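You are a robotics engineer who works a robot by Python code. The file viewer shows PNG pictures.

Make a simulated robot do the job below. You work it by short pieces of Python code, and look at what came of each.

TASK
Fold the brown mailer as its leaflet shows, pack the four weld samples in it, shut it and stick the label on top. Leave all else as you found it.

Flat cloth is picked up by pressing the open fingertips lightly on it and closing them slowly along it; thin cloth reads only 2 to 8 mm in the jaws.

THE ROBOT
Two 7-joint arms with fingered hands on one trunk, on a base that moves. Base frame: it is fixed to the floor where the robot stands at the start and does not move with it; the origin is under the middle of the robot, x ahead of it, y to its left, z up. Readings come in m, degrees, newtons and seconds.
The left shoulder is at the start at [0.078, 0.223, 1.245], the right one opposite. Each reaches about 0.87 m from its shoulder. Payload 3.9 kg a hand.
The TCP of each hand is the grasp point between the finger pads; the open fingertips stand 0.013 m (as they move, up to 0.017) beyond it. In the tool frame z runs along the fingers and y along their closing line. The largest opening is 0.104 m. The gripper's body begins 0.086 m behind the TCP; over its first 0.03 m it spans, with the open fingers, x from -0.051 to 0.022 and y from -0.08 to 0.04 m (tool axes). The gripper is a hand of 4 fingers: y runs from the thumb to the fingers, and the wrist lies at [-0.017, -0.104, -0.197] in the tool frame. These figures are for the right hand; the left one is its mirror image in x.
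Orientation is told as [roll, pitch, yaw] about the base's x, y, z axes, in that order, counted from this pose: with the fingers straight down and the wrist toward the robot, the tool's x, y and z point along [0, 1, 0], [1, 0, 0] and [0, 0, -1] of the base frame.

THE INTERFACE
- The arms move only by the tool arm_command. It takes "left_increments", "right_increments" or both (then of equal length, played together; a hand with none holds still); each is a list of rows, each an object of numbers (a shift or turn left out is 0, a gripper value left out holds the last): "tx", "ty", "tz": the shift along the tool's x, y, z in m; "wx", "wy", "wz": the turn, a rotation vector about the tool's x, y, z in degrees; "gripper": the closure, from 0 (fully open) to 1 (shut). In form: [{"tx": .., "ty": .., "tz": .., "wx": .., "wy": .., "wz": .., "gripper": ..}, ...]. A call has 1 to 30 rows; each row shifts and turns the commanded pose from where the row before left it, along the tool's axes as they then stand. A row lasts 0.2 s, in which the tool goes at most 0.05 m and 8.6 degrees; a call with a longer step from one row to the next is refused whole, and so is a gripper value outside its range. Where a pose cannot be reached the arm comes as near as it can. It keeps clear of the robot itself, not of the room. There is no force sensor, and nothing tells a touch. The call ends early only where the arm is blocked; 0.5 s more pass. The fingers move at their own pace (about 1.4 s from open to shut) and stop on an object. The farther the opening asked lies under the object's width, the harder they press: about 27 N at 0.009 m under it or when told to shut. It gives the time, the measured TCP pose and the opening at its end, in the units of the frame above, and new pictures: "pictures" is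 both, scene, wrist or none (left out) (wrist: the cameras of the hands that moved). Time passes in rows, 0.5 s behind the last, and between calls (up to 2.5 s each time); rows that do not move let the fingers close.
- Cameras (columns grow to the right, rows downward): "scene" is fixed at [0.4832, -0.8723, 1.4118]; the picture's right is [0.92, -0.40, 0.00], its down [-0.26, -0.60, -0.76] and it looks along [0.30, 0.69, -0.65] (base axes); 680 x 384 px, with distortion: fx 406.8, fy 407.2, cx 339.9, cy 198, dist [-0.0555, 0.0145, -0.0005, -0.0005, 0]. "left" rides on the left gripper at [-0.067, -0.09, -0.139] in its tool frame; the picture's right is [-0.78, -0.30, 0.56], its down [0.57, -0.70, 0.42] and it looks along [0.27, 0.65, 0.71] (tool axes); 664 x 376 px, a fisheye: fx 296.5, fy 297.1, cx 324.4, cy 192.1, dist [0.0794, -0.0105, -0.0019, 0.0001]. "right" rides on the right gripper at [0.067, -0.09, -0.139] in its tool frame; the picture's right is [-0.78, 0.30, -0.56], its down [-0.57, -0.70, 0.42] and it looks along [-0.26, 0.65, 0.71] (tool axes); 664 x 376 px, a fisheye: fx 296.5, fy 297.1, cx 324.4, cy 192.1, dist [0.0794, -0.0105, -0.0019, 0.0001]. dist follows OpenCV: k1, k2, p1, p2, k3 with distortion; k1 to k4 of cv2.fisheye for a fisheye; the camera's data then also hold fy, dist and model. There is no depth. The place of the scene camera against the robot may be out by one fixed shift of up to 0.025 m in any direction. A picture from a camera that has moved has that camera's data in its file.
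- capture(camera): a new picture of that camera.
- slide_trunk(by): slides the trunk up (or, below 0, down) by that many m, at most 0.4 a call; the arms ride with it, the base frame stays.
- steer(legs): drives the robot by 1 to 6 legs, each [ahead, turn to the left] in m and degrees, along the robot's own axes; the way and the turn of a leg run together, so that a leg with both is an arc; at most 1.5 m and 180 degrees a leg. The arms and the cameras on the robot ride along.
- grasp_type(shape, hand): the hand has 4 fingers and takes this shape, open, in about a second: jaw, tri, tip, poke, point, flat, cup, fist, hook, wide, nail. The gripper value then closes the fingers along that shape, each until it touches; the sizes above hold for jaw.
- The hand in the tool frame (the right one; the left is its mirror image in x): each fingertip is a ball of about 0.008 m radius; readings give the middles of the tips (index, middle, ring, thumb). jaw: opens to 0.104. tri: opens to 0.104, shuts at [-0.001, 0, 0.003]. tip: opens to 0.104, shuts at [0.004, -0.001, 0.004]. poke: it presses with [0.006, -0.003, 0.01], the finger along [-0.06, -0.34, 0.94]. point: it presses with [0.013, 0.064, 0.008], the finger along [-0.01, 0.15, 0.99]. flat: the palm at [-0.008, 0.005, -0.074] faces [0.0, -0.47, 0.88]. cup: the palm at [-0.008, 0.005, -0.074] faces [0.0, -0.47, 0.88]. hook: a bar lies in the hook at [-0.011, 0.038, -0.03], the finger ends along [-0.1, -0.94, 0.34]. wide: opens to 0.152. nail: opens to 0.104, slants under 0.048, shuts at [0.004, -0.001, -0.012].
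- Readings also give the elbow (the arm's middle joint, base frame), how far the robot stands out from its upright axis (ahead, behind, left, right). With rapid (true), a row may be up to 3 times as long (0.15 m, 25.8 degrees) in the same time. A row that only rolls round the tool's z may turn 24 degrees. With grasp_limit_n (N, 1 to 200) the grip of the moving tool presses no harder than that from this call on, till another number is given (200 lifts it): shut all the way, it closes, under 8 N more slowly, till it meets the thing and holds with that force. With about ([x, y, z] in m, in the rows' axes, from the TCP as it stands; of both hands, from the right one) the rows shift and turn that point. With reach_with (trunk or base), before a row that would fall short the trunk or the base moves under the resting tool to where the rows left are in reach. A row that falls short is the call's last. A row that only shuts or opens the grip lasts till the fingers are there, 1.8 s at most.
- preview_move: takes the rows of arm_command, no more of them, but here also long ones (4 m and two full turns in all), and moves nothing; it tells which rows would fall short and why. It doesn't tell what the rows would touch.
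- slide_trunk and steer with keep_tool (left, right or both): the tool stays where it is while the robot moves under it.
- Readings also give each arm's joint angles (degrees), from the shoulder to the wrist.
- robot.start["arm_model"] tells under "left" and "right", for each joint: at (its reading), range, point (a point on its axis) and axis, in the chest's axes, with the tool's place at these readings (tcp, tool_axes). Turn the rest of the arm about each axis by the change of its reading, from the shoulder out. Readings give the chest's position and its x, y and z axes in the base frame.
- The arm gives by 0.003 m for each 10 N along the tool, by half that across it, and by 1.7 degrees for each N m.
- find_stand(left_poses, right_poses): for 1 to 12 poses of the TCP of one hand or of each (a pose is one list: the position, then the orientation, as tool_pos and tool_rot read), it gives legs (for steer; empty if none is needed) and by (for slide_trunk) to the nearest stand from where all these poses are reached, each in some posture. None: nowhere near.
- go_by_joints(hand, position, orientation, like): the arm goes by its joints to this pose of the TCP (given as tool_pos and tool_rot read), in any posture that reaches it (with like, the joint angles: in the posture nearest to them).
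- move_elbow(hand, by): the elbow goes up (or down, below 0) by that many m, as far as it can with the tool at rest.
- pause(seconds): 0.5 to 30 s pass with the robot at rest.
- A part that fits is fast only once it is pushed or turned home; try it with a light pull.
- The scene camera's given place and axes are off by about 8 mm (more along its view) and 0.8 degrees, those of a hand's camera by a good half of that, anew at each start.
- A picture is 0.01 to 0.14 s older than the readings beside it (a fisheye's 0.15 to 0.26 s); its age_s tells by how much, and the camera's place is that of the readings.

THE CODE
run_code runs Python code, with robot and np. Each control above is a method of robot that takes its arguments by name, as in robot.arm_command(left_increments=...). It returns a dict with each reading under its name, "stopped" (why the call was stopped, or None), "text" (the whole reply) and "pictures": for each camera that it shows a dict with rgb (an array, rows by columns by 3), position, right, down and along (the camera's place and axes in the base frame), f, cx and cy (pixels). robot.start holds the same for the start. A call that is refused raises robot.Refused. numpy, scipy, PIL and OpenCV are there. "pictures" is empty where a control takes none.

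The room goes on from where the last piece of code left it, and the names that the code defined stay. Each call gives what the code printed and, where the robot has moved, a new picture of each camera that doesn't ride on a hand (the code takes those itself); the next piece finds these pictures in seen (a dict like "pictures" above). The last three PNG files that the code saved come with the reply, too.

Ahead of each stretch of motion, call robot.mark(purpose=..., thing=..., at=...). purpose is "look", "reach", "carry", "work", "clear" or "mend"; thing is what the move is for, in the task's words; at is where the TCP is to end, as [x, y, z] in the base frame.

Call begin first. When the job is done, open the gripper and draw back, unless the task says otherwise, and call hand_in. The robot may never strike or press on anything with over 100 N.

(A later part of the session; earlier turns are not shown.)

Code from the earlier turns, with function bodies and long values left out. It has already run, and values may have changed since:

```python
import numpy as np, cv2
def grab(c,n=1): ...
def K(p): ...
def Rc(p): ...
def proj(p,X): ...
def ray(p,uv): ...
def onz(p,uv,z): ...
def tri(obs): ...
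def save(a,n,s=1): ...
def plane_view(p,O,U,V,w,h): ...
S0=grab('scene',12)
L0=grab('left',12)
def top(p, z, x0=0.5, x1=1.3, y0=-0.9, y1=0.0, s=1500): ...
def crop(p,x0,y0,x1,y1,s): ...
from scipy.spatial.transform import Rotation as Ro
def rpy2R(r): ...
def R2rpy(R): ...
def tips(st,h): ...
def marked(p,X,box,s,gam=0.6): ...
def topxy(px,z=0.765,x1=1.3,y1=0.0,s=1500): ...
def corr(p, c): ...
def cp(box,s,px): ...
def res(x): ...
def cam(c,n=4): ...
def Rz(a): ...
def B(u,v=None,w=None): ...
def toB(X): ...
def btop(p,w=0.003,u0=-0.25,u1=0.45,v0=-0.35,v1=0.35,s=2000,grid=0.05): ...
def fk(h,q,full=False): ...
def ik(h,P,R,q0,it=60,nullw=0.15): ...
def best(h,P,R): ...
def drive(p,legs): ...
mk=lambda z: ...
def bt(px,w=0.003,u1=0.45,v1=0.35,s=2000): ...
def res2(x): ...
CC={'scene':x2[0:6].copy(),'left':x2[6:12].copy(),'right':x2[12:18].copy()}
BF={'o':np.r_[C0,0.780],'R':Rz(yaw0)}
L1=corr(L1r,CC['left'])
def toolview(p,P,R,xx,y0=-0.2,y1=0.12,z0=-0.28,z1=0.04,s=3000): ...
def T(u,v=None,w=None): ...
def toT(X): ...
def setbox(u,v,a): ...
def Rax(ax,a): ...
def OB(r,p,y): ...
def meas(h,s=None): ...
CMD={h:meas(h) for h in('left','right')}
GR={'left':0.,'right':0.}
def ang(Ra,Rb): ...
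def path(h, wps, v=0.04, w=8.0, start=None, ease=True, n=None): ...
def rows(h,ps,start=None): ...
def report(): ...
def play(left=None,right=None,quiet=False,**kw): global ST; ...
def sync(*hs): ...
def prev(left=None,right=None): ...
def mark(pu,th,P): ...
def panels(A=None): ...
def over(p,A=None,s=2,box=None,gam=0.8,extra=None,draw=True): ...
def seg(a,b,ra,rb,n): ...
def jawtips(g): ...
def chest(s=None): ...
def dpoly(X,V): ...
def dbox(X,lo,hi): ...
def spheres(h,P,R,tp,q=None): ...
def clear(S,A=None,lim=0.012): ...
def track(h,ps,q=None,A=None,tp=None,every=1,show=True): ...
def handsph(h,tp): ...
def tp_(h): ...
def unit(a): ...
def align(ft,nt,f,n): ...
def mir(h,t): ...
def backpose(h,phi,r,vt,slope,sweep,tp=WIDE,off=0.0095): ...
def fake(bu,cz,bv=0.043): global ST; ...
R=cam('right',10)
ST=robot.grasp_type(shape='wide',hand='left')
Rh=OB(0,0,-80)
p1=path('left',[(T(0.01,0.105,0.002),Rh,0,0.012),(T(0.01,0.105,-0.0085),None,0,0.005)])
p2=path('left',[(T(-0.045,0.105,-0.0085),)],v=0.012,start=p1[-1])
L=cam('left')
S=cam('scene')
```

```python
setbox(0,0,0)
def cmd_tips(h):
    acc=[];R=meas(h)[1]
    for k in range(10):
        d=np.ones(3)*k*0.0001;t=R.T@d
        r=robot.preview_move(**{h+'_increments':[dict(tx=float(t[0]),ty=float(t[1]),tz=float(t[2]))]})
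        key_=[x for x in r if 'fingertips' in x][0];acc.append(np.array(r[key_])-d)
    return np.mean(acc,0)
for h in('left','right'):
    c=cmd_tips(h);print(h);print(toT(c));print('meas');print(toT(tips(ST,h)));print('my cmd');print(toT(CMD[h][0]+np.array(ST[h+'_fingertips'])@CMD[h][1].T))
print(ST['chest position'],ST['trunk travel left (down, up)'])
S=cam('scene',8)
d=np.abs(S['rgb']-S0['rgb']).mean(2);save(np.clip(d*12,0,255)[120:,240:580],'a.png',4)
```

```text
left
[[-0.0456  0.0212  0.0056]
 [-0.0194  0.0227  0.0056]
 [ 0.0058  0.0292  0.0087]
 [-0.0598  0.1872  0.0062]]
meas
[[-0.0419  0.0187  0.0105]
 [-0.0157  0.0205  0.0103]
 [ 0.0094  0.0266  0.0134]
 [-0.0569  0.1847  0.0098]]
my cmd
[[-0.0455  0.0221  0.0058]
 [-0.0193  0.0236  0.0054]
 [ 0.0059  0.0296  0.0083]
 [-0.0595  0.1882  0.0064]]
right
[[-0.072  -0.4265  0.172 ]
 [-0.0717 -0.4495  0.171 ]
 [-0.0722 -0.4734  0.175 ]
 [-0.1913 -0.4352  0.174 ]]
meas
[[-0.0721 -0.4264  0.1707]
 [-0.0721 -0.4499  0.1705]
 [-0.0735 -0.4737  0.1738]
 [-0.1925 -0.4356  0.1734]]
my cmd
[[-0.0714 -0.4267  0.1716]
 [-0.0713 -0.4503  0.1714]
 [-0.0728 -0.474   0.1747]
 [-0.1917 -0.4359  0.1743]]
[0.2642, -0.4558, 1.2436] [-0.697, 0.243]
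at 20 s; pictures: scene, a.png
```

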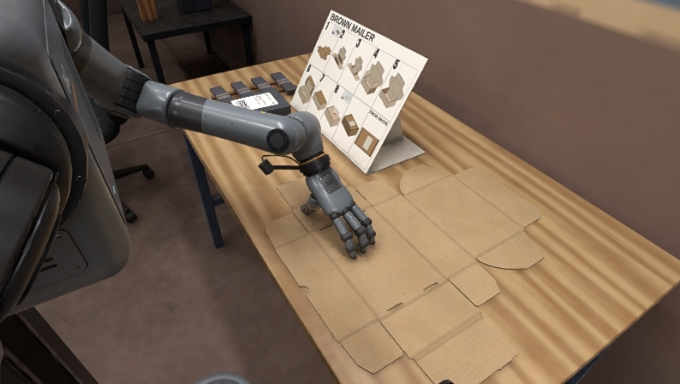

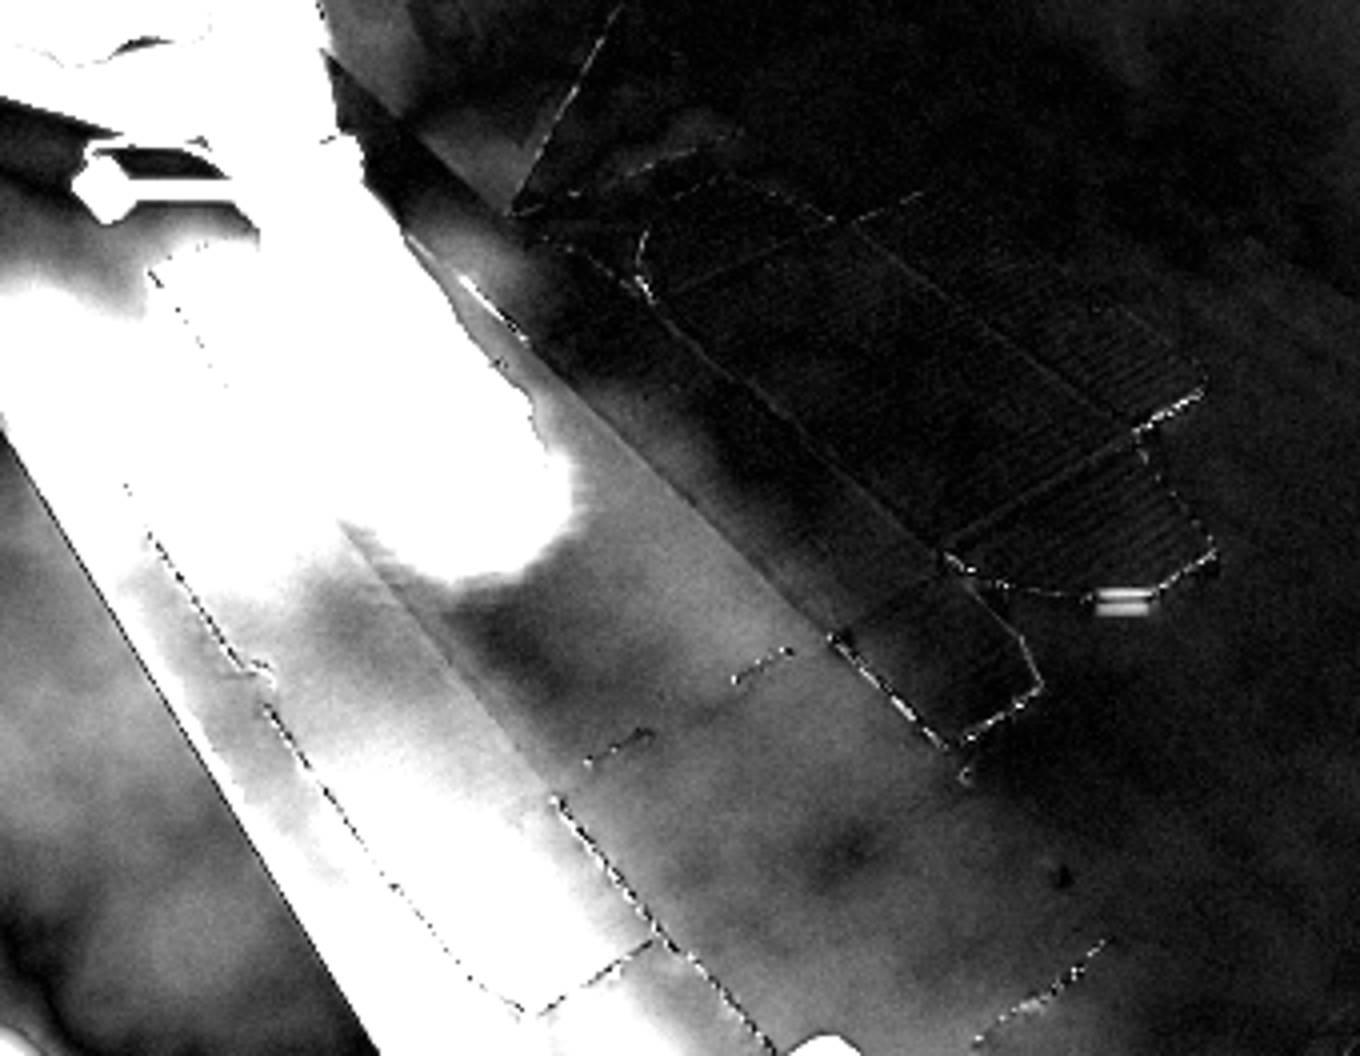

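```python
Sc=corr(S0,CC['scene']);Lc=corr(L0,CC['left'])
tl,e=tri([(Sc,np.array([994,30])/3-.33),(Lc,np.array([247,253])/2-.25)]);print(toT(tl),e)
tr,e=tri([(Sc,np.array([1284,177])/3-.33),(L1,np.array([247,308])/2-.25)]);print(toT(tr),e)
br=onz(Sc,np.array([1099,519])/3-.33,0.783)[0];bl=onz(Sc,np.array([874,313])/3-.33,0.783)[0];print(toT(br),toT(bl))
LEAF=np.array([br,bl,tl,tr])
WIDE=np.array([[.0149,.0816,-.0143],[-.0112,.0846,-.0139],[-.037,.0831,-.0168],[0,-.0844,-.0149]])
JAW=jawtips(0)
def at(h,tip,R,tp,i): return np.array(tip)-R@mir(h,tp[i]),R
RL=OB(0,-5,-80);RR=OB(0,8,10)
l1=path('left',[(CMD['left'][0]+[0,0,0.018],None,0,0.015),at('left',T(0.092,0.232,0.028),RL,WIDE,3),(*at('left',T(0.098,0.235,0.0045),RL,WIDE,3),0,0.008)])
r1=path('right',[at('right',T(0.092,-0.24,0.035),RR,JAW,0),(*at('right',T(0.098,-0.235,0.0065),RR,JAW,0),0,0.008)])
track('left',l1,tp=WIDE,every=3);track('right',r1,tp=JAW,every=3);prev(l1,r1)
print(clear(spheres('left',*l1[-1][:2],WIDE,track('left',l1,show=False)),lim=0.05))
```

```text
[0.2889 0.6386 0.2615] [array([0. , 0.2]), array([-0.2, -0.1])]
[0.2889 0.2253 0.2601] [array([0.4, 0.4]), array([-0.6,  0.3])]
[0.1371 0.2265 0.003 ] [0.1402 0.6368 0.003 ]
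0 [-0.045  0.105 -0.001] [ 18.  42. -47. 108.  61. -55. -34.] e0.000 m36 floor:3(#20) SL:4(#46) table:5(#20)
3 [0.012 0.121 0.017] [ 25.  42. -44.  99.  72. -56. -41.] e0.000 m44 
6 [0.107 0.148 0.02 ] [ 38.  34. -40.  73.  85. -60. -59.] e0.000 m54 
9 [0.113 0.151 0.002] [ 38.  32. -40.  67.  86. -60. -63.] e0.000 m54 table:1(#46)
10 [ 0.113  0.151 -0.003] [ 38.  31. -40.  66.  86. -59. -64.] e0.000 m54 K:8(#20) lid:11(#33) table:-3(#46)
0 [-0.116 -0.421  0.165] [-39.  57.  23. 131.  54. -57.  14.] e0.000 m12 
3 [-0.033 -0.333  0.11 ] [-13.  60.  -7. 123.  40. -59.  27.] e0.000 m21 
6 [ 0.022 -0.276  0.067] [  5.  54. -24. 111.  37. -61.  27.] e0.000 m33 
9 [ 0.038 -0.26   0.039] [ 11.  51. -30. 104.  37. -59.  25.] e0.000 m40 
12 [ 0.042 -0.257  0.021] [ 12.  49. -32. 101.  36. -57.  25.] e0.000 m43 table:0(#7)
13 [ 0.042 -0.257  0.019] [ 12.  49. -32. 100.  36. -57.  25.] e0.000 m43 table:-2(#7)
14 rows: every row is in reach
left fingertips at the last pose, as now bent (base frame): [[0.866, -0.33, 0.799], [0.892, -0.324, 0.799], [0.915, -0.314, 0.802], [0.825, -0.169, 0.785]]
right fingertips at the last pose, as now bent (base frame): [[0.902, -0.633, 0.786], [0.91, -0.654, 0.785], [0.919, -0.676, 0.789], [0.795, -0.683, 0.805]]
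floor:27(#7) K:8(#20) lid:11(#33) eKL:27(#44) SL:23(#45) spL:21(#45) IL:13(#46) dL:31(#33) table:-3(#46) leaf:17(#45)
at 20 s; pictures: scene
```

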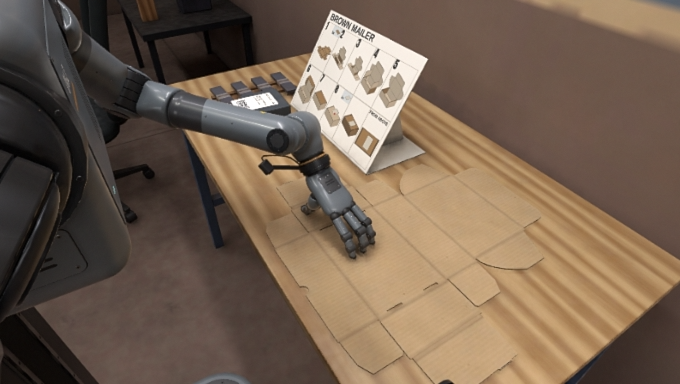

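```python
mark('reach','brown mailer (far edges of the side flaps)',r1[-1][0])
play(l1,r1);print(toT(tips(ST,'left')));print(toT(tips(ST,'right')))
L=cam('left');R=cam('right');S=cam('scene');save(over(L),'l.png');save(over(R),'r.png')
```

```text
TEXT ["left joints allow a turn about the tool's z of: [30.0, -190.0]", "right joints allow a turn about the tool's z of: [160.0, -110.0]"]
left B [ 0.113   0.1505 -0.0015] err mm [ 0.2 -0.4  1.5] deg 0.3 w 0.152 q [38.1, 31.1, -39.4, 66.5, 84.7, -59.8, -63.6]
right B [ 0.0421 -0.2569  0.0196] err mm [0.  0.2 0.8] deg 0.4 w 0.1031 q [11.2, 47.8, -30.7, 100.4, 35.1, -57.7, 23.8]
[[0.1121 0.069  0.0195]
 [0.1384 0.0711 0.018 ]
 [0.1635 0.0768 0.0223]
 [0.0984 0.2346 0.0063]]
[[ 0.0978 -0.2347  0.0079]
 [ 0.1019 -0.2573  0.0072]
 [ 0.1062 -0.2812  0.0113]
 [-0.0169 -0.2672  0.0269]]
at 24 s; pictures: scene, l.png, r.png
```

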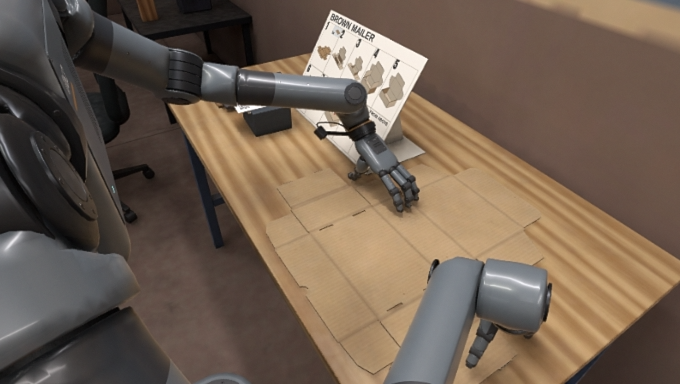

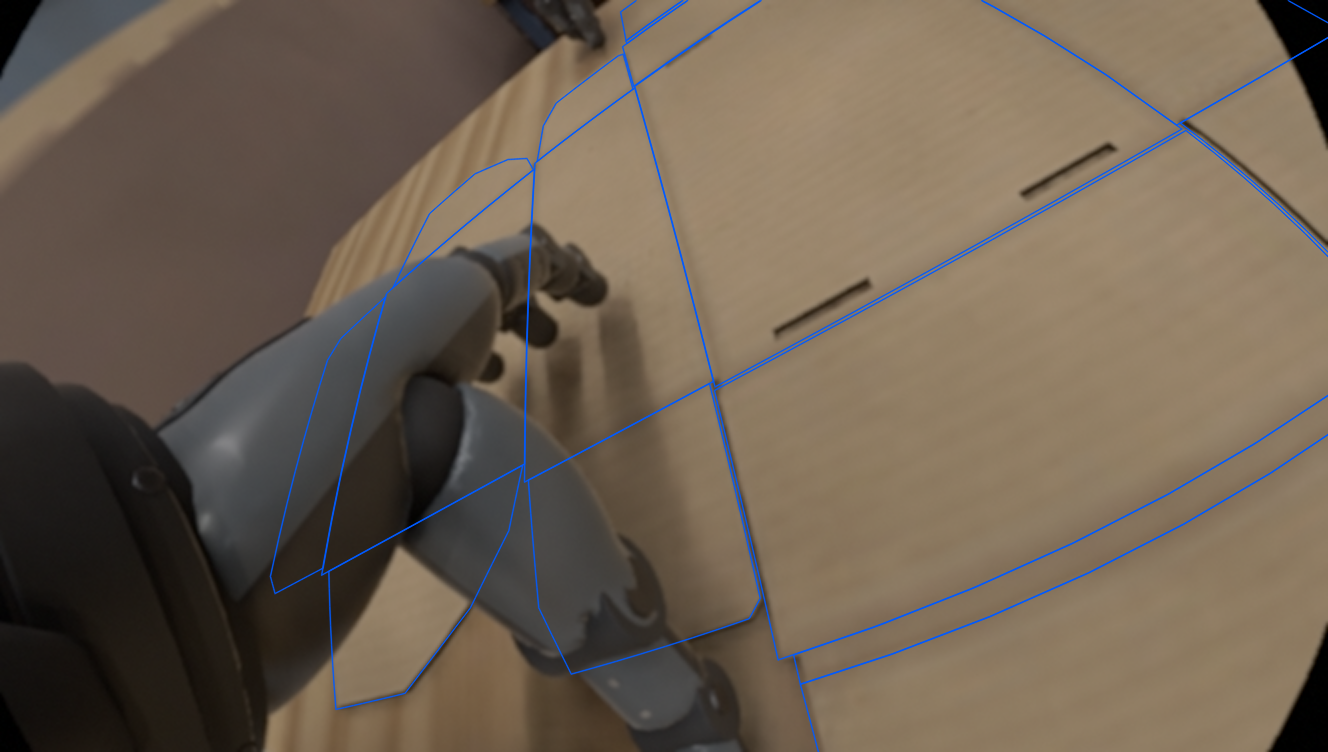

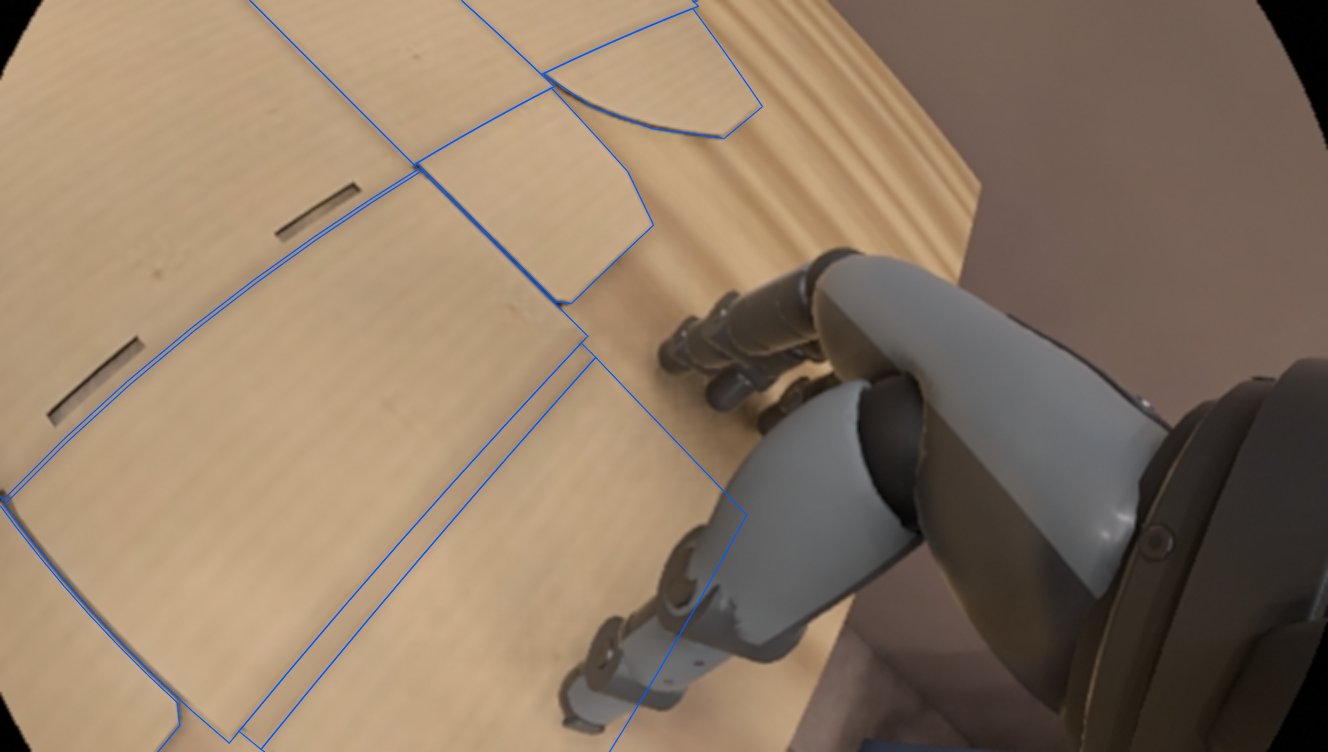

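```python
d=T(-0.072,0,-0.0003)-T(0,0,0)
mark('carry','brown mailer (to the table edge)',CMD['right'][0]+d)
play(path('left',[(CMD['left'][0]+d,)],v=0.014),path('right',[(CMD['right'][0]+d,)],v=0.014));print(toT(tips(ST,'left')));print(toT(tips(ST,'right')))
setbox(-0.055,0,0)
L=cam('left');R=cam('right');S=cam('scene');save(over(L),'l.png');save(over(R),'r.png')
```

```text
TEXT ["left joints allow a turn about the tool's z of: [140.0, -130.0]", "right joints allow a turn about the tool's z of: [120.0, -200.0]"]
left B [ 0.0428  0.151  -0.0013] err mm [2. 0. 2.] deg 0.6 w 0.152 q [25.7, 39.3, -39.5, 88.6, 79.2, -56.8, -54.1]
right B [-0.0281 -0.2577  0.0197] err mm [ 1.8 -0.6  1.2] deg 0.4 w 0.104 q [-2.5, 52.4, -27.2, 113.8, 30.0, -56.6, 27.9]
[[0.0415 0.0694 0.0195]
 [0.0678 0.0713 0.0181]
 [0.0928 0.0769 0.0225]
 [0.0275 0.2336 0.0066]]
[[ 0.0276 -0.2356  0.008 ]
 [ 0.0317 -0.2583  0.0073]
 [ 0.036  -0.2822  0.0114]
 [-0.0871 -0.2679  0.027 ]]
at 26 s; pictures: scene, l.png, r.png
```

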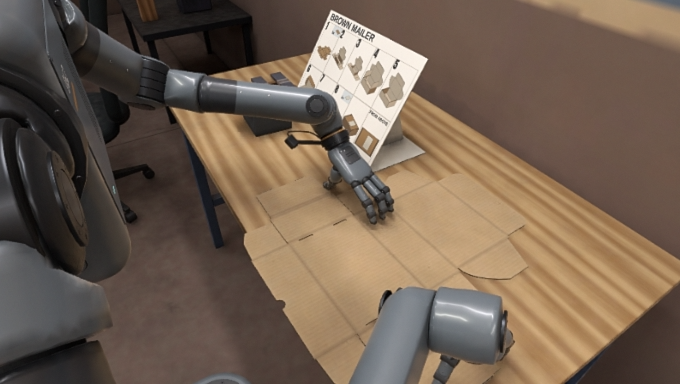

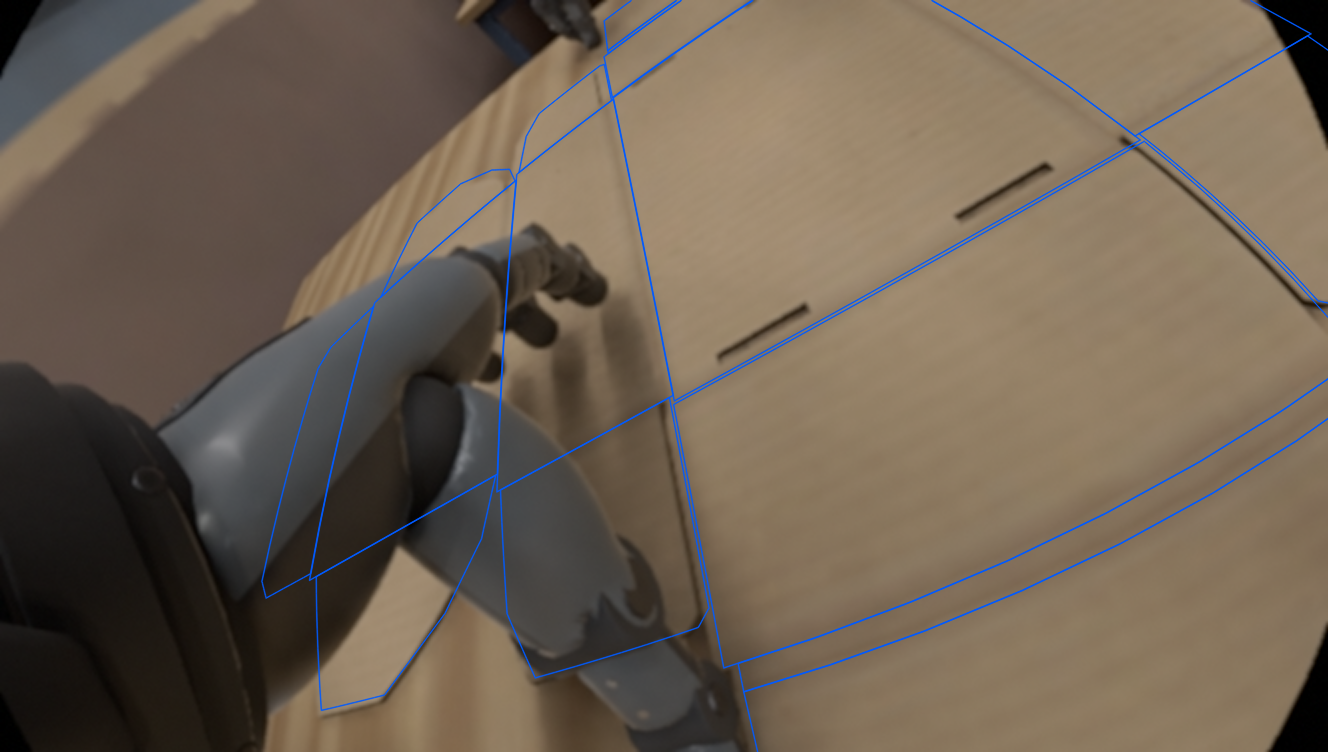

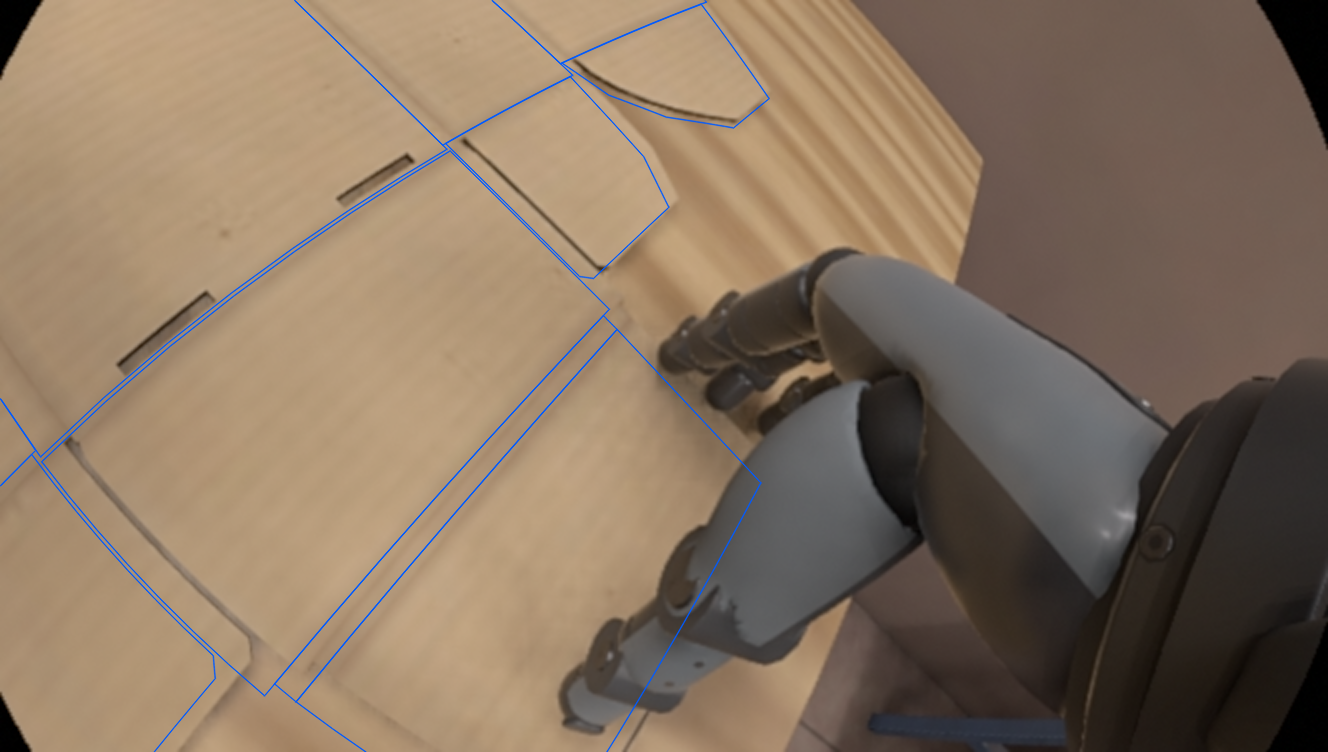

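```python
L=cam('left',8);R=cam('right',8)
save(btop(R,0.002,-0.12,0.2,-0.32,-0.06,4000,0.02),'a.png');save(btop(L,0.002,-0.12,0.2,0.0,0.3,4000,0.02),'b.png')
save(marked(R,tips(ST,'right'),(280,130,400,240),9),'c.png')
```

```text
at 26 s; pictures: a.png, b.png, c.png
```

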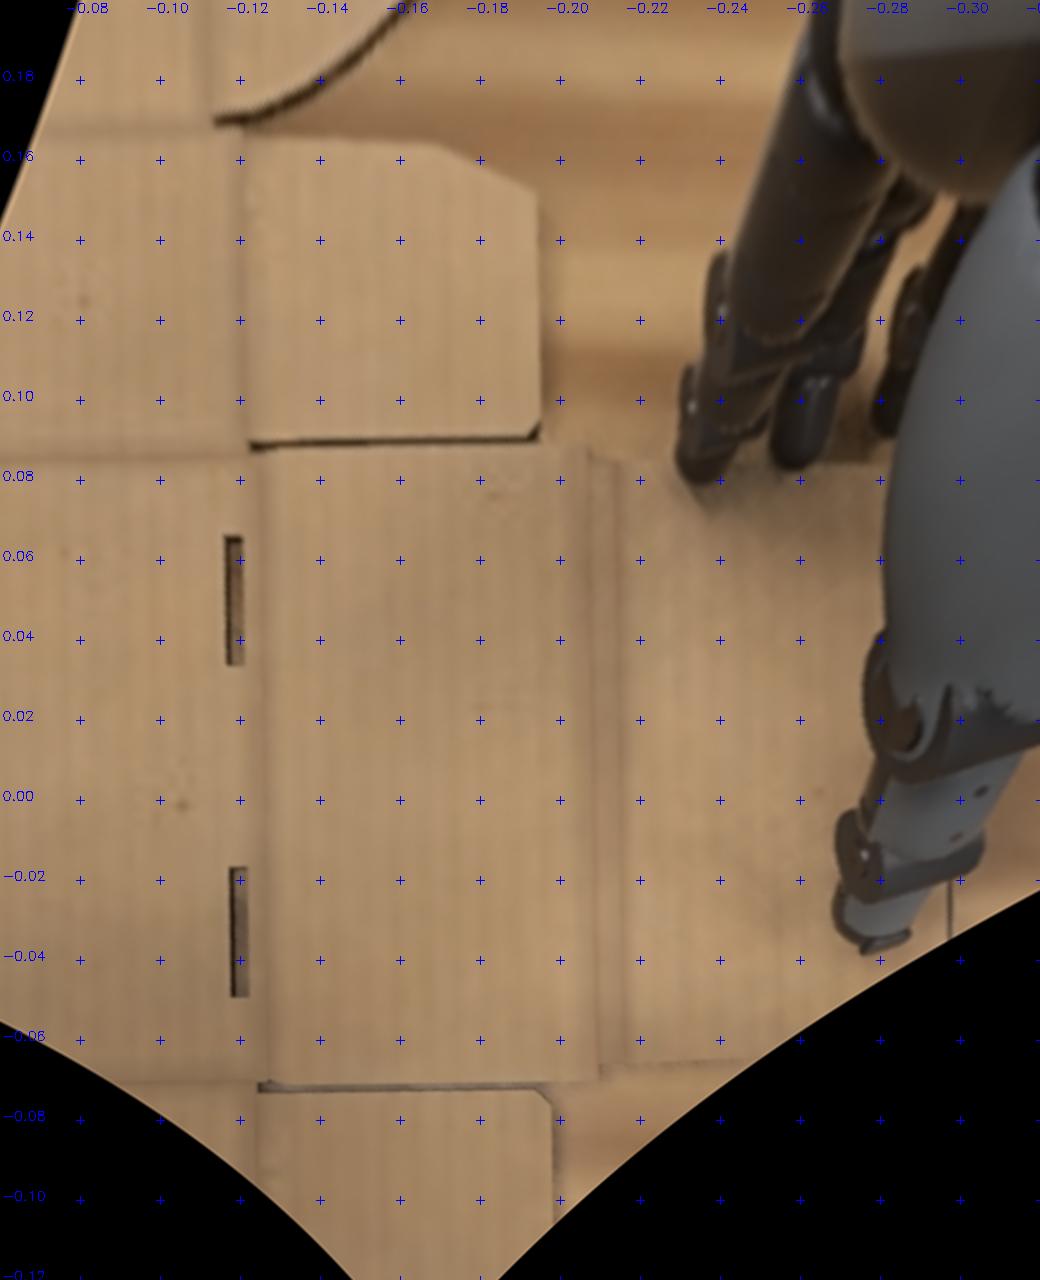

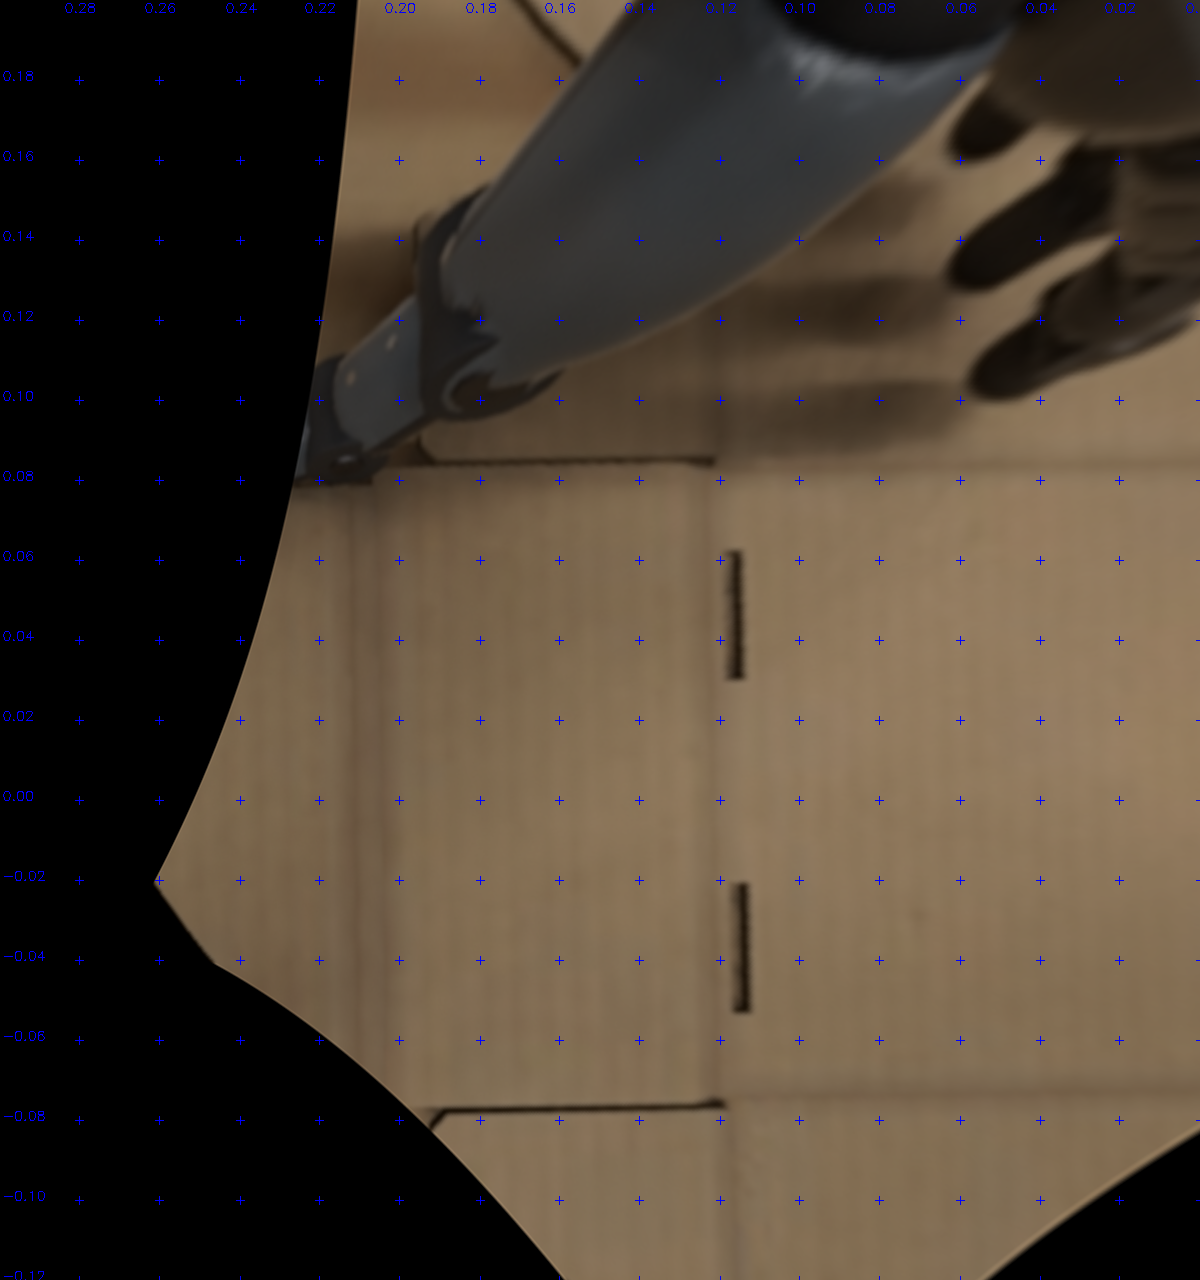

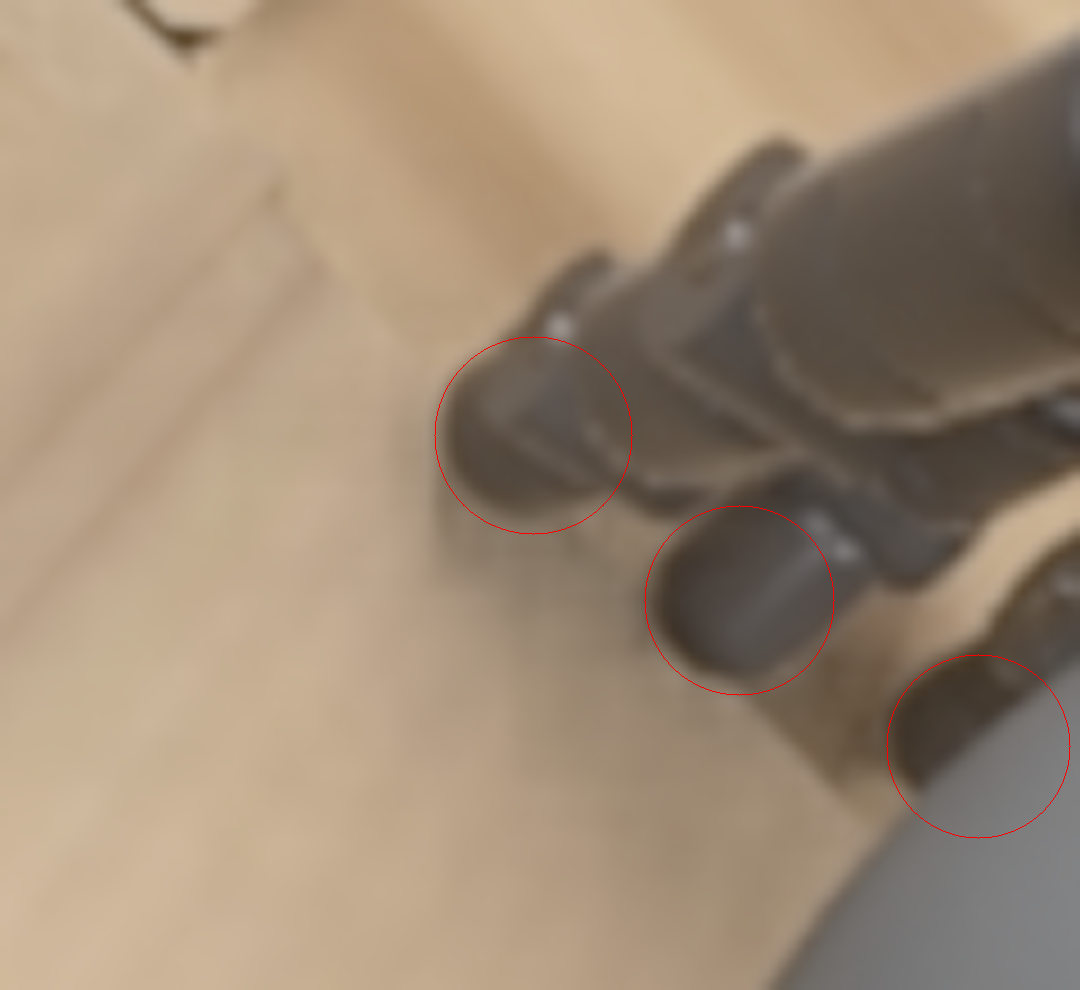

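```python
def resync(h):
    # commanded pose from the preview's fingertips
    c=cmd_tips(h);t=np.array(ST[h+'_fingertips']);R=meas(h)[1]
    Rf=Ro.align_vectors(c-c.mean(0),t-t.mean(0))[0].as_matrix()
    print(h,'cmd vs meas rot %.2f'%ang(Rf,R),'old',np.round(ang(Rf,CMD[h][1]),2))
    CMD[h]=(c.mean(0)-Rf@t.mean(0),Rf)
mark('carry','brown mailer (to the table edge)',CMD['right'][0]+T(-0.088,0,0)-T(0,0,0))
ST=robot.steer(legs=[[-0.088,0]]);print(ST['text'])
resync('left');resync('right');report();print(toT(tips(ST,'left')));print(toT(tips(ST,'right')));print(toT(ST['chest position']))
setbox(-0.1375,0,1)
L=cam('left');R=cam('right');S=cam('scene');save(btop(R,0.002,-0.12,0.2,-0.32,-0.06,3000,0.02),'a.png');save(btop(L,0.002,-0.12,0.2,0.0,0.3,3000,0.02),'b.png');save(over(S),'c.png')
```

```text
t: 29.0
left_tool_pos: [0.6959, -0.2738, 0.7788]
left_tool_rot: [0.1, -4.6, -70.3]
left_gripper_width: 0.152
left_shape: wide
left_fingertips: [[-0.0149, 0.0816, -0.0143], [0.0113, 0.084, -0.0125], [0.037, 0.0831, -0.0168], [-0.0011, -0.0847, -0.0136]]
left_joint angles: [25.5, 39.4, -39.6, 89.0, 78.8, -56.7, -53.2]
left_elbow: [0.3402, -0.0602, 1.0476]
right_tool_pos: [0.694, -0.6865, 0.8002]
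right_tool_rot: [-0.3, 7.6, 19.5]
right_gripper_width: 0.1033
right_shape: jaw
right_fingertips: [[0.0122, 0.0597, 0.0037], [-0.0108, 0.0599, 0.0045], [-0.0351, 0.0595, 0.0005], [0.0, -0.0604, 0.0008]]
right_joint angles: [-2.5, 52.5, -27.2, 113.9, 30.2, -56.8, 27.9]
right_elbow: [0.3216, -0.895, 1.0582]
trunk travel left (down, up): [-0.697, 0.243]
robot x, y, heading: [0.1741, -0.4674, 7.7]
stands out: [0.604, 0.24, 0.461, 0.525]
chest position: [0.176, -0.4693, 1.244]
chest axes: [[0.9904, 0.1383, 0.0008], [-0.1383, 0.9904, 0.0], [-0.0008, -0.0001, 1.0]]
left cmd vs meas rot 0.59 old 0.9
right cmd vs meas rot 0.26 old 0.62
left B [ 0.0081  0.1524 -0.0012] err mm [-0.6 -0.8  0. ] deg 0.6 w 0.152 q [25.5, 39.4, -39.6, 89.0, 78.8, -56.7, -53.2]
right B [-0.0614 -0.2544  0.0202] err mm [ 0.9  0.2 -0.1] deg 0.3 w 0.1033 q [-2.5, 52.5, -27.2, 113.9, 30.2, -56.8, 27.9]
[[-0.0473  0.0708  0.0196]
 [-0.021   0.073   0.018 ]
 [ 0.004   0.0788  0.0223]
 [-0.0632  0.2363  0.0056]]
[[-0.0608 -0.2322  0.0086]
 [-0.0567 -0.2548  0.0079]
 [-0.0523 -0.2787  0.012 ]
 [-0.1755 -0.2649  0.0274]]
[-0.5918  0.0448  0.464 ]
at 29 s; pictures: scene, a.png, b.png, c.png
```

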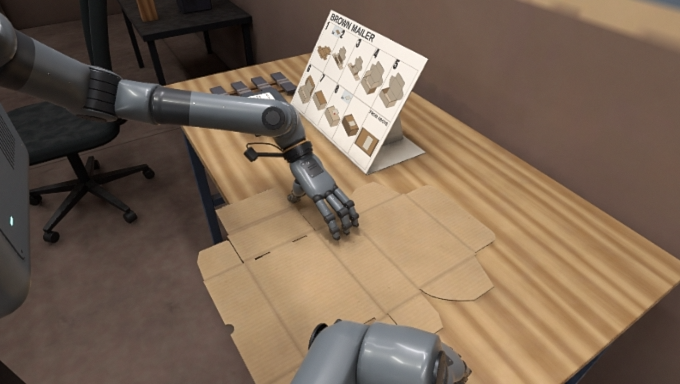

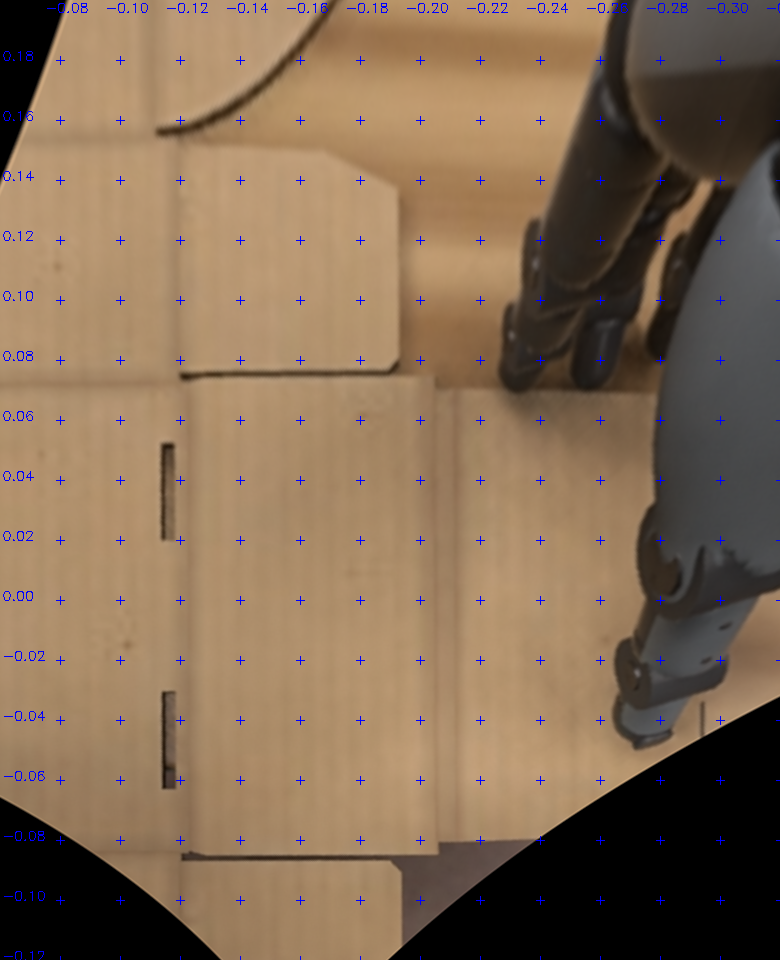

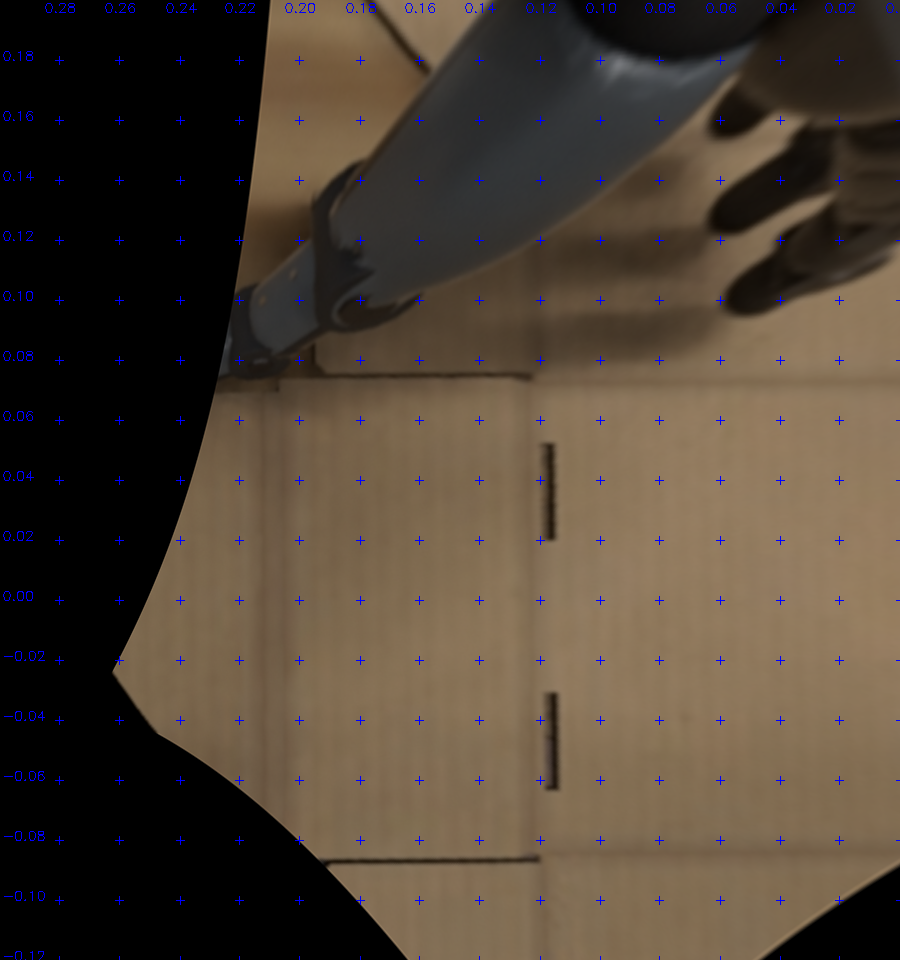

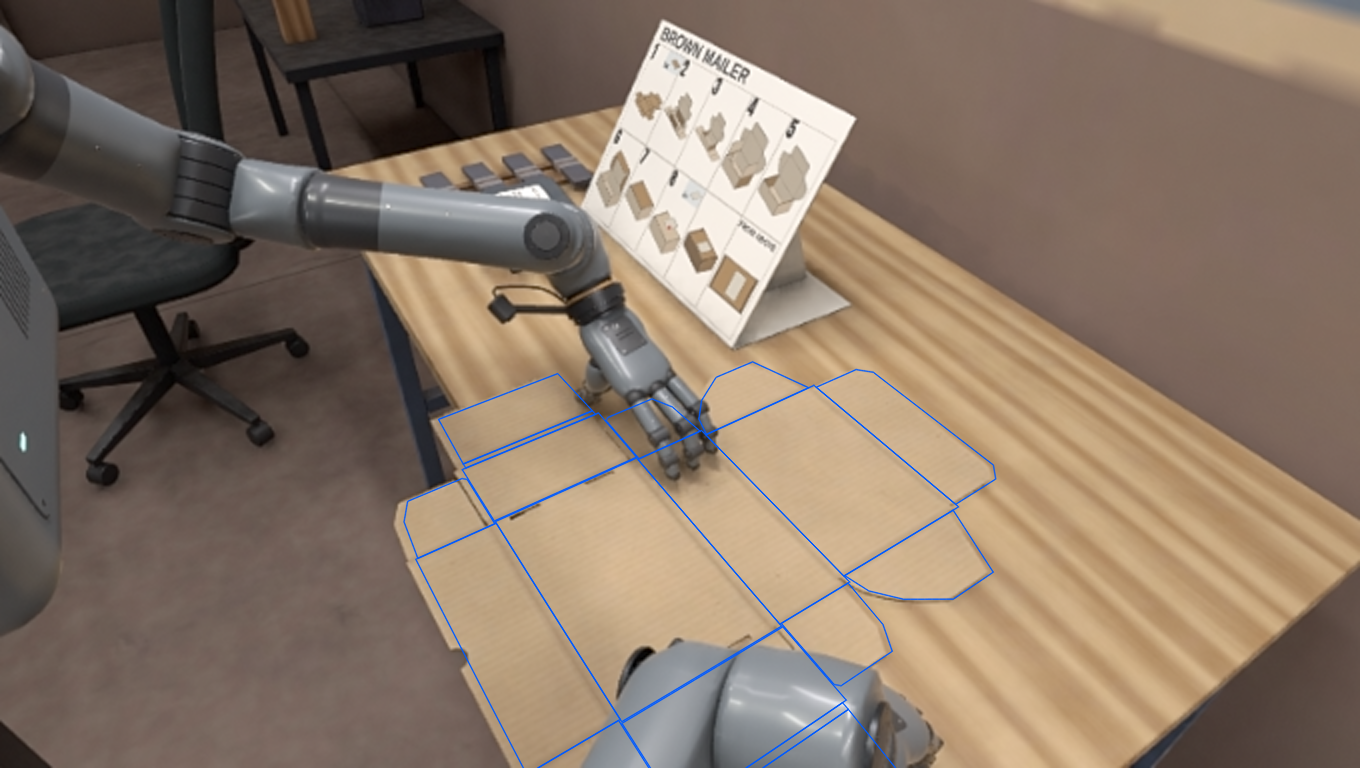

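```python
sync();setbox(-0.1433,0.0006,1.1)
def touch(h,tip,n,R,tp,i,polys,idx=None,gap=0.0):
    # put fingertip i at 'tip', then shift along n (outward) till the hand just touches the panels
    S=handsph(h,tp); 
    if idx is not None:S=S[idx]
    P=np.array(tip)-R@mir(h,tp[i]);X=S[:,:3]@R.T
    for d in np.arange(0.06,-0.002,-0.0005):
        if min((dpoly(X+P+n*d,V)-(S[:,3]-0.001)-0.0012).min() for V in polys)<=0: break
    return P+n*(d+gap),R
def frontpose(phi,r,pitch,yaw,g,v=-0.035,gap=0):
    ph=np.radians(phi);e=np.array([-np.cos(ph),0,np.sin(ph)]);n=BF['R']@np.array([-np.sin(ph),0,-np.cos(ph)])
    return (*touch('right',B(np.array([-.0805,v,.001])+r*e),n,OB(0,pitch,yaw),jawtips(g),3,[panels({'F':phi})['F']],range(39,47),gap),g)
FW=[frontpose(*a) for a in[(0,.066,-45,35,.2),(15,.066,-43,32,.2),(30,.066,-37,27,.22),(45,.065,-29,21,.25),(60,.064,-21,15,.28),(75,.063,-13,10,.3),(90,.062,-6,5,.33),(103,.062,-2,2,.36),(115,.062,0,0,.4)]]
pre=frontpose(0,.066,-45,35,.2,gap=0.012)
pre0=(pre[0]+BF['R']@[-0.035,-0.015,0.0],pre[1],.2)
r1=path('right',[(CMD['right'][0]+[0,0,0.03],None,0,0.02),(B(-0.10,-0.17,0.09),OB(0,-28,28),.1),(pre0[0]+BF['R']@[-0.005,-0.01,0.04],pre[1],.2),(*pre0,0.02),(*pre,0.015)])
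r2=path('right',FW,v=0.014,start=r1[-1])
Rh=OB(0,0,-80)
l1=path('left',[(CMD['left'][0]+T(0.004,0,0.018)-T(0,0,0),None,0,0.015),(B(0.012,0.107,0.016),Rh),(B(0.01,0.105,-0.0085),None,0,0.006)])
q=track('right',r1,every=2);track('right',r2,q,A=[{'F':min(115,115*(i+.5)/len(r2))} for i in range(len(r2))],every=2);track('left',l1,tp=WIDE,every=3)
prev(l1,r1);prev(right=r1+r2)
def hh(a,b): return (np.linalg.norm(a[:,None,:3]-b[None,:,:3],axis=2)-a[:,None,3]-b[None,:,3]).min()
SL=spheres('left',*l1[-1][:2],WIDE);print([round(hh(SL,spheres('right',p[0],p[1],jawtips(p[2]))),3) for p in r2])
print(clear(SL,{'F':115},0.04))
```

```text
0 [ 0.022 -0.255  0.031] [ -2.  53. -27. 115.  31. -58.  28.] e0.000 m28 IR:9(#7) table:11(#7)
2 [ 0.014 -0.251  0.061] [ -8.  57. -22. 122.  31. -52.  27.] e0.000 m22 
4 [-0.037 -0.221  0.08 ] [-28.  58. -17. 132.  21. -32.  24.] e0.000 m11 
6 [-0.094 -0.177  0.09 ] [-45.  53. -17. 135.   8. -10.  19.] e0.000 m8 
8 [-0.13  -0.117  0.07 ] [-48.  43. -26. 131.  -2.   4.  13.] e0.000 m13 
10 [-0.156 -0.05   0.02 ] [-46.  33. -36. 117.  -5.  19.   3.] e0.000 m20 
12 [-0.156 -0.034 -0.025] [-40.  29. -39. 105.  -2.  26.  -1.] e0.000 m26 F:-3(#7)
14 [-0.143 -0.024 -0.035] [-37.  28. -40. 102.  -0.  25.  -2.] e0.000 m29 floor:6(#33) F:-8(#33)
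16 [-0.118 -0.015 -0.035] [-33.  26. -41. 101.   2.  23.  -3.] e0.000 m32 floor:-8(#33) F:-6(#6) table:10(#33)
0 [-0.118 -0.015 -0.028] [-34.  27. -41. 103.   2.  22.  -3.] e0.000 m32 floor:-6(#20) F:-7(#7) table:11(#33)
2 [-0.121 -0.016 -0.002] [-38.  27. -40. 110.   1.  17.  -4.] e0.000 m28 F:4(#40)
4 [-0.123 -0.016  0.024] [-42.  25. -39. 118.   0.  10.  -6.] e0.000 m23 
6 [-0.113 -0.018  0.048] [-47.  17. -38. 125.  -6.  -5.  -6.] e0.000 m18 
8 [-0.092 -0.023  0.064] [-48.   4. -39. 129. -20. -25.  -1.] e0.000 m15 
10 [-0.066 -0.027  0.07 ] [-38.  -0. -41. 127. -29. -47.  12.] e0.000 m16 F:7(#44)
12 [-0.041 -0.032  0.068] [-25.  -1. -39. 123. -29. -64.  21.] e0.000 m21 F:0(#46)
14 [-0.022 -0.035  0.062] [-16.   1. -38. 119. -25. -72.  28.] e0.000 m23 F:-5(#46)
0 [0.102 0.15  0.009] [ 26.  40. -39.  90.  79. -58. -52.] e0.000 m54 IL:11(#46) table:9(#46)
3 [0.016 0.109 0.016] [ 18.  44. -46. 110.  62. -56. -32.] e0.000 m34 
6 [0.01  0.105 0.004] [ 18.  43. -47. 109.  60. -54. -31.] e0.000 m34 floor:8(#20) SL:9(#46) table:10(#20)
8 [ 0.01   0.105 -0.008] [ 18.  42. -48. 107.  60. -53. -32.] e0.000 m36 floor:-5(#20) K:12(#33) SL:-4(#46) spL:10(#46) table:-3(#20)
17 rows: every row is in reach
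left fingertips at the last pose, as now bent (base frame): [[0.631, -0.415, 0.785], [0.656, -0.408, 0.784], [0.68, -0.398, 0.788], [0.586, -0.255, 0.785]]
right fingertips at the last pose, as now bent (base frame): [[0.534, -0.436, 0.785], [0.551, -0.452, 0.784], [0.566, -0.47, 0.788], [0.482, -0.506, 0.702]]
32 rows: every row is in reach
right fingertips at the last pose, as now bent (base frame): [[0.666, -0.455, 0.839], [0.67, -0.478, 0.838], [0.676, -0.501, 0.842], [0.551, -0.489, 0.842]]
[np.float64(0.076), np.float64(0.077), np.float64(0.081), np.float64(0.084), np.float64(0.085), np.float64(0.083), np.float64(0.08), np.float64(0.071), np.float64(0.063), np.float64(0.056), np.float64(0.05), np.float64(0.046), np.float64(0.046), np.float64(0.047), np.float64(0.048)]
floor:-5(#20) F:31(#10) K:12(#33) eFL:32(#9) SL:-4(#46) spL:10(#46) IL:16(#46) table:-3(#20)
at 29 s; pictures: scene
```

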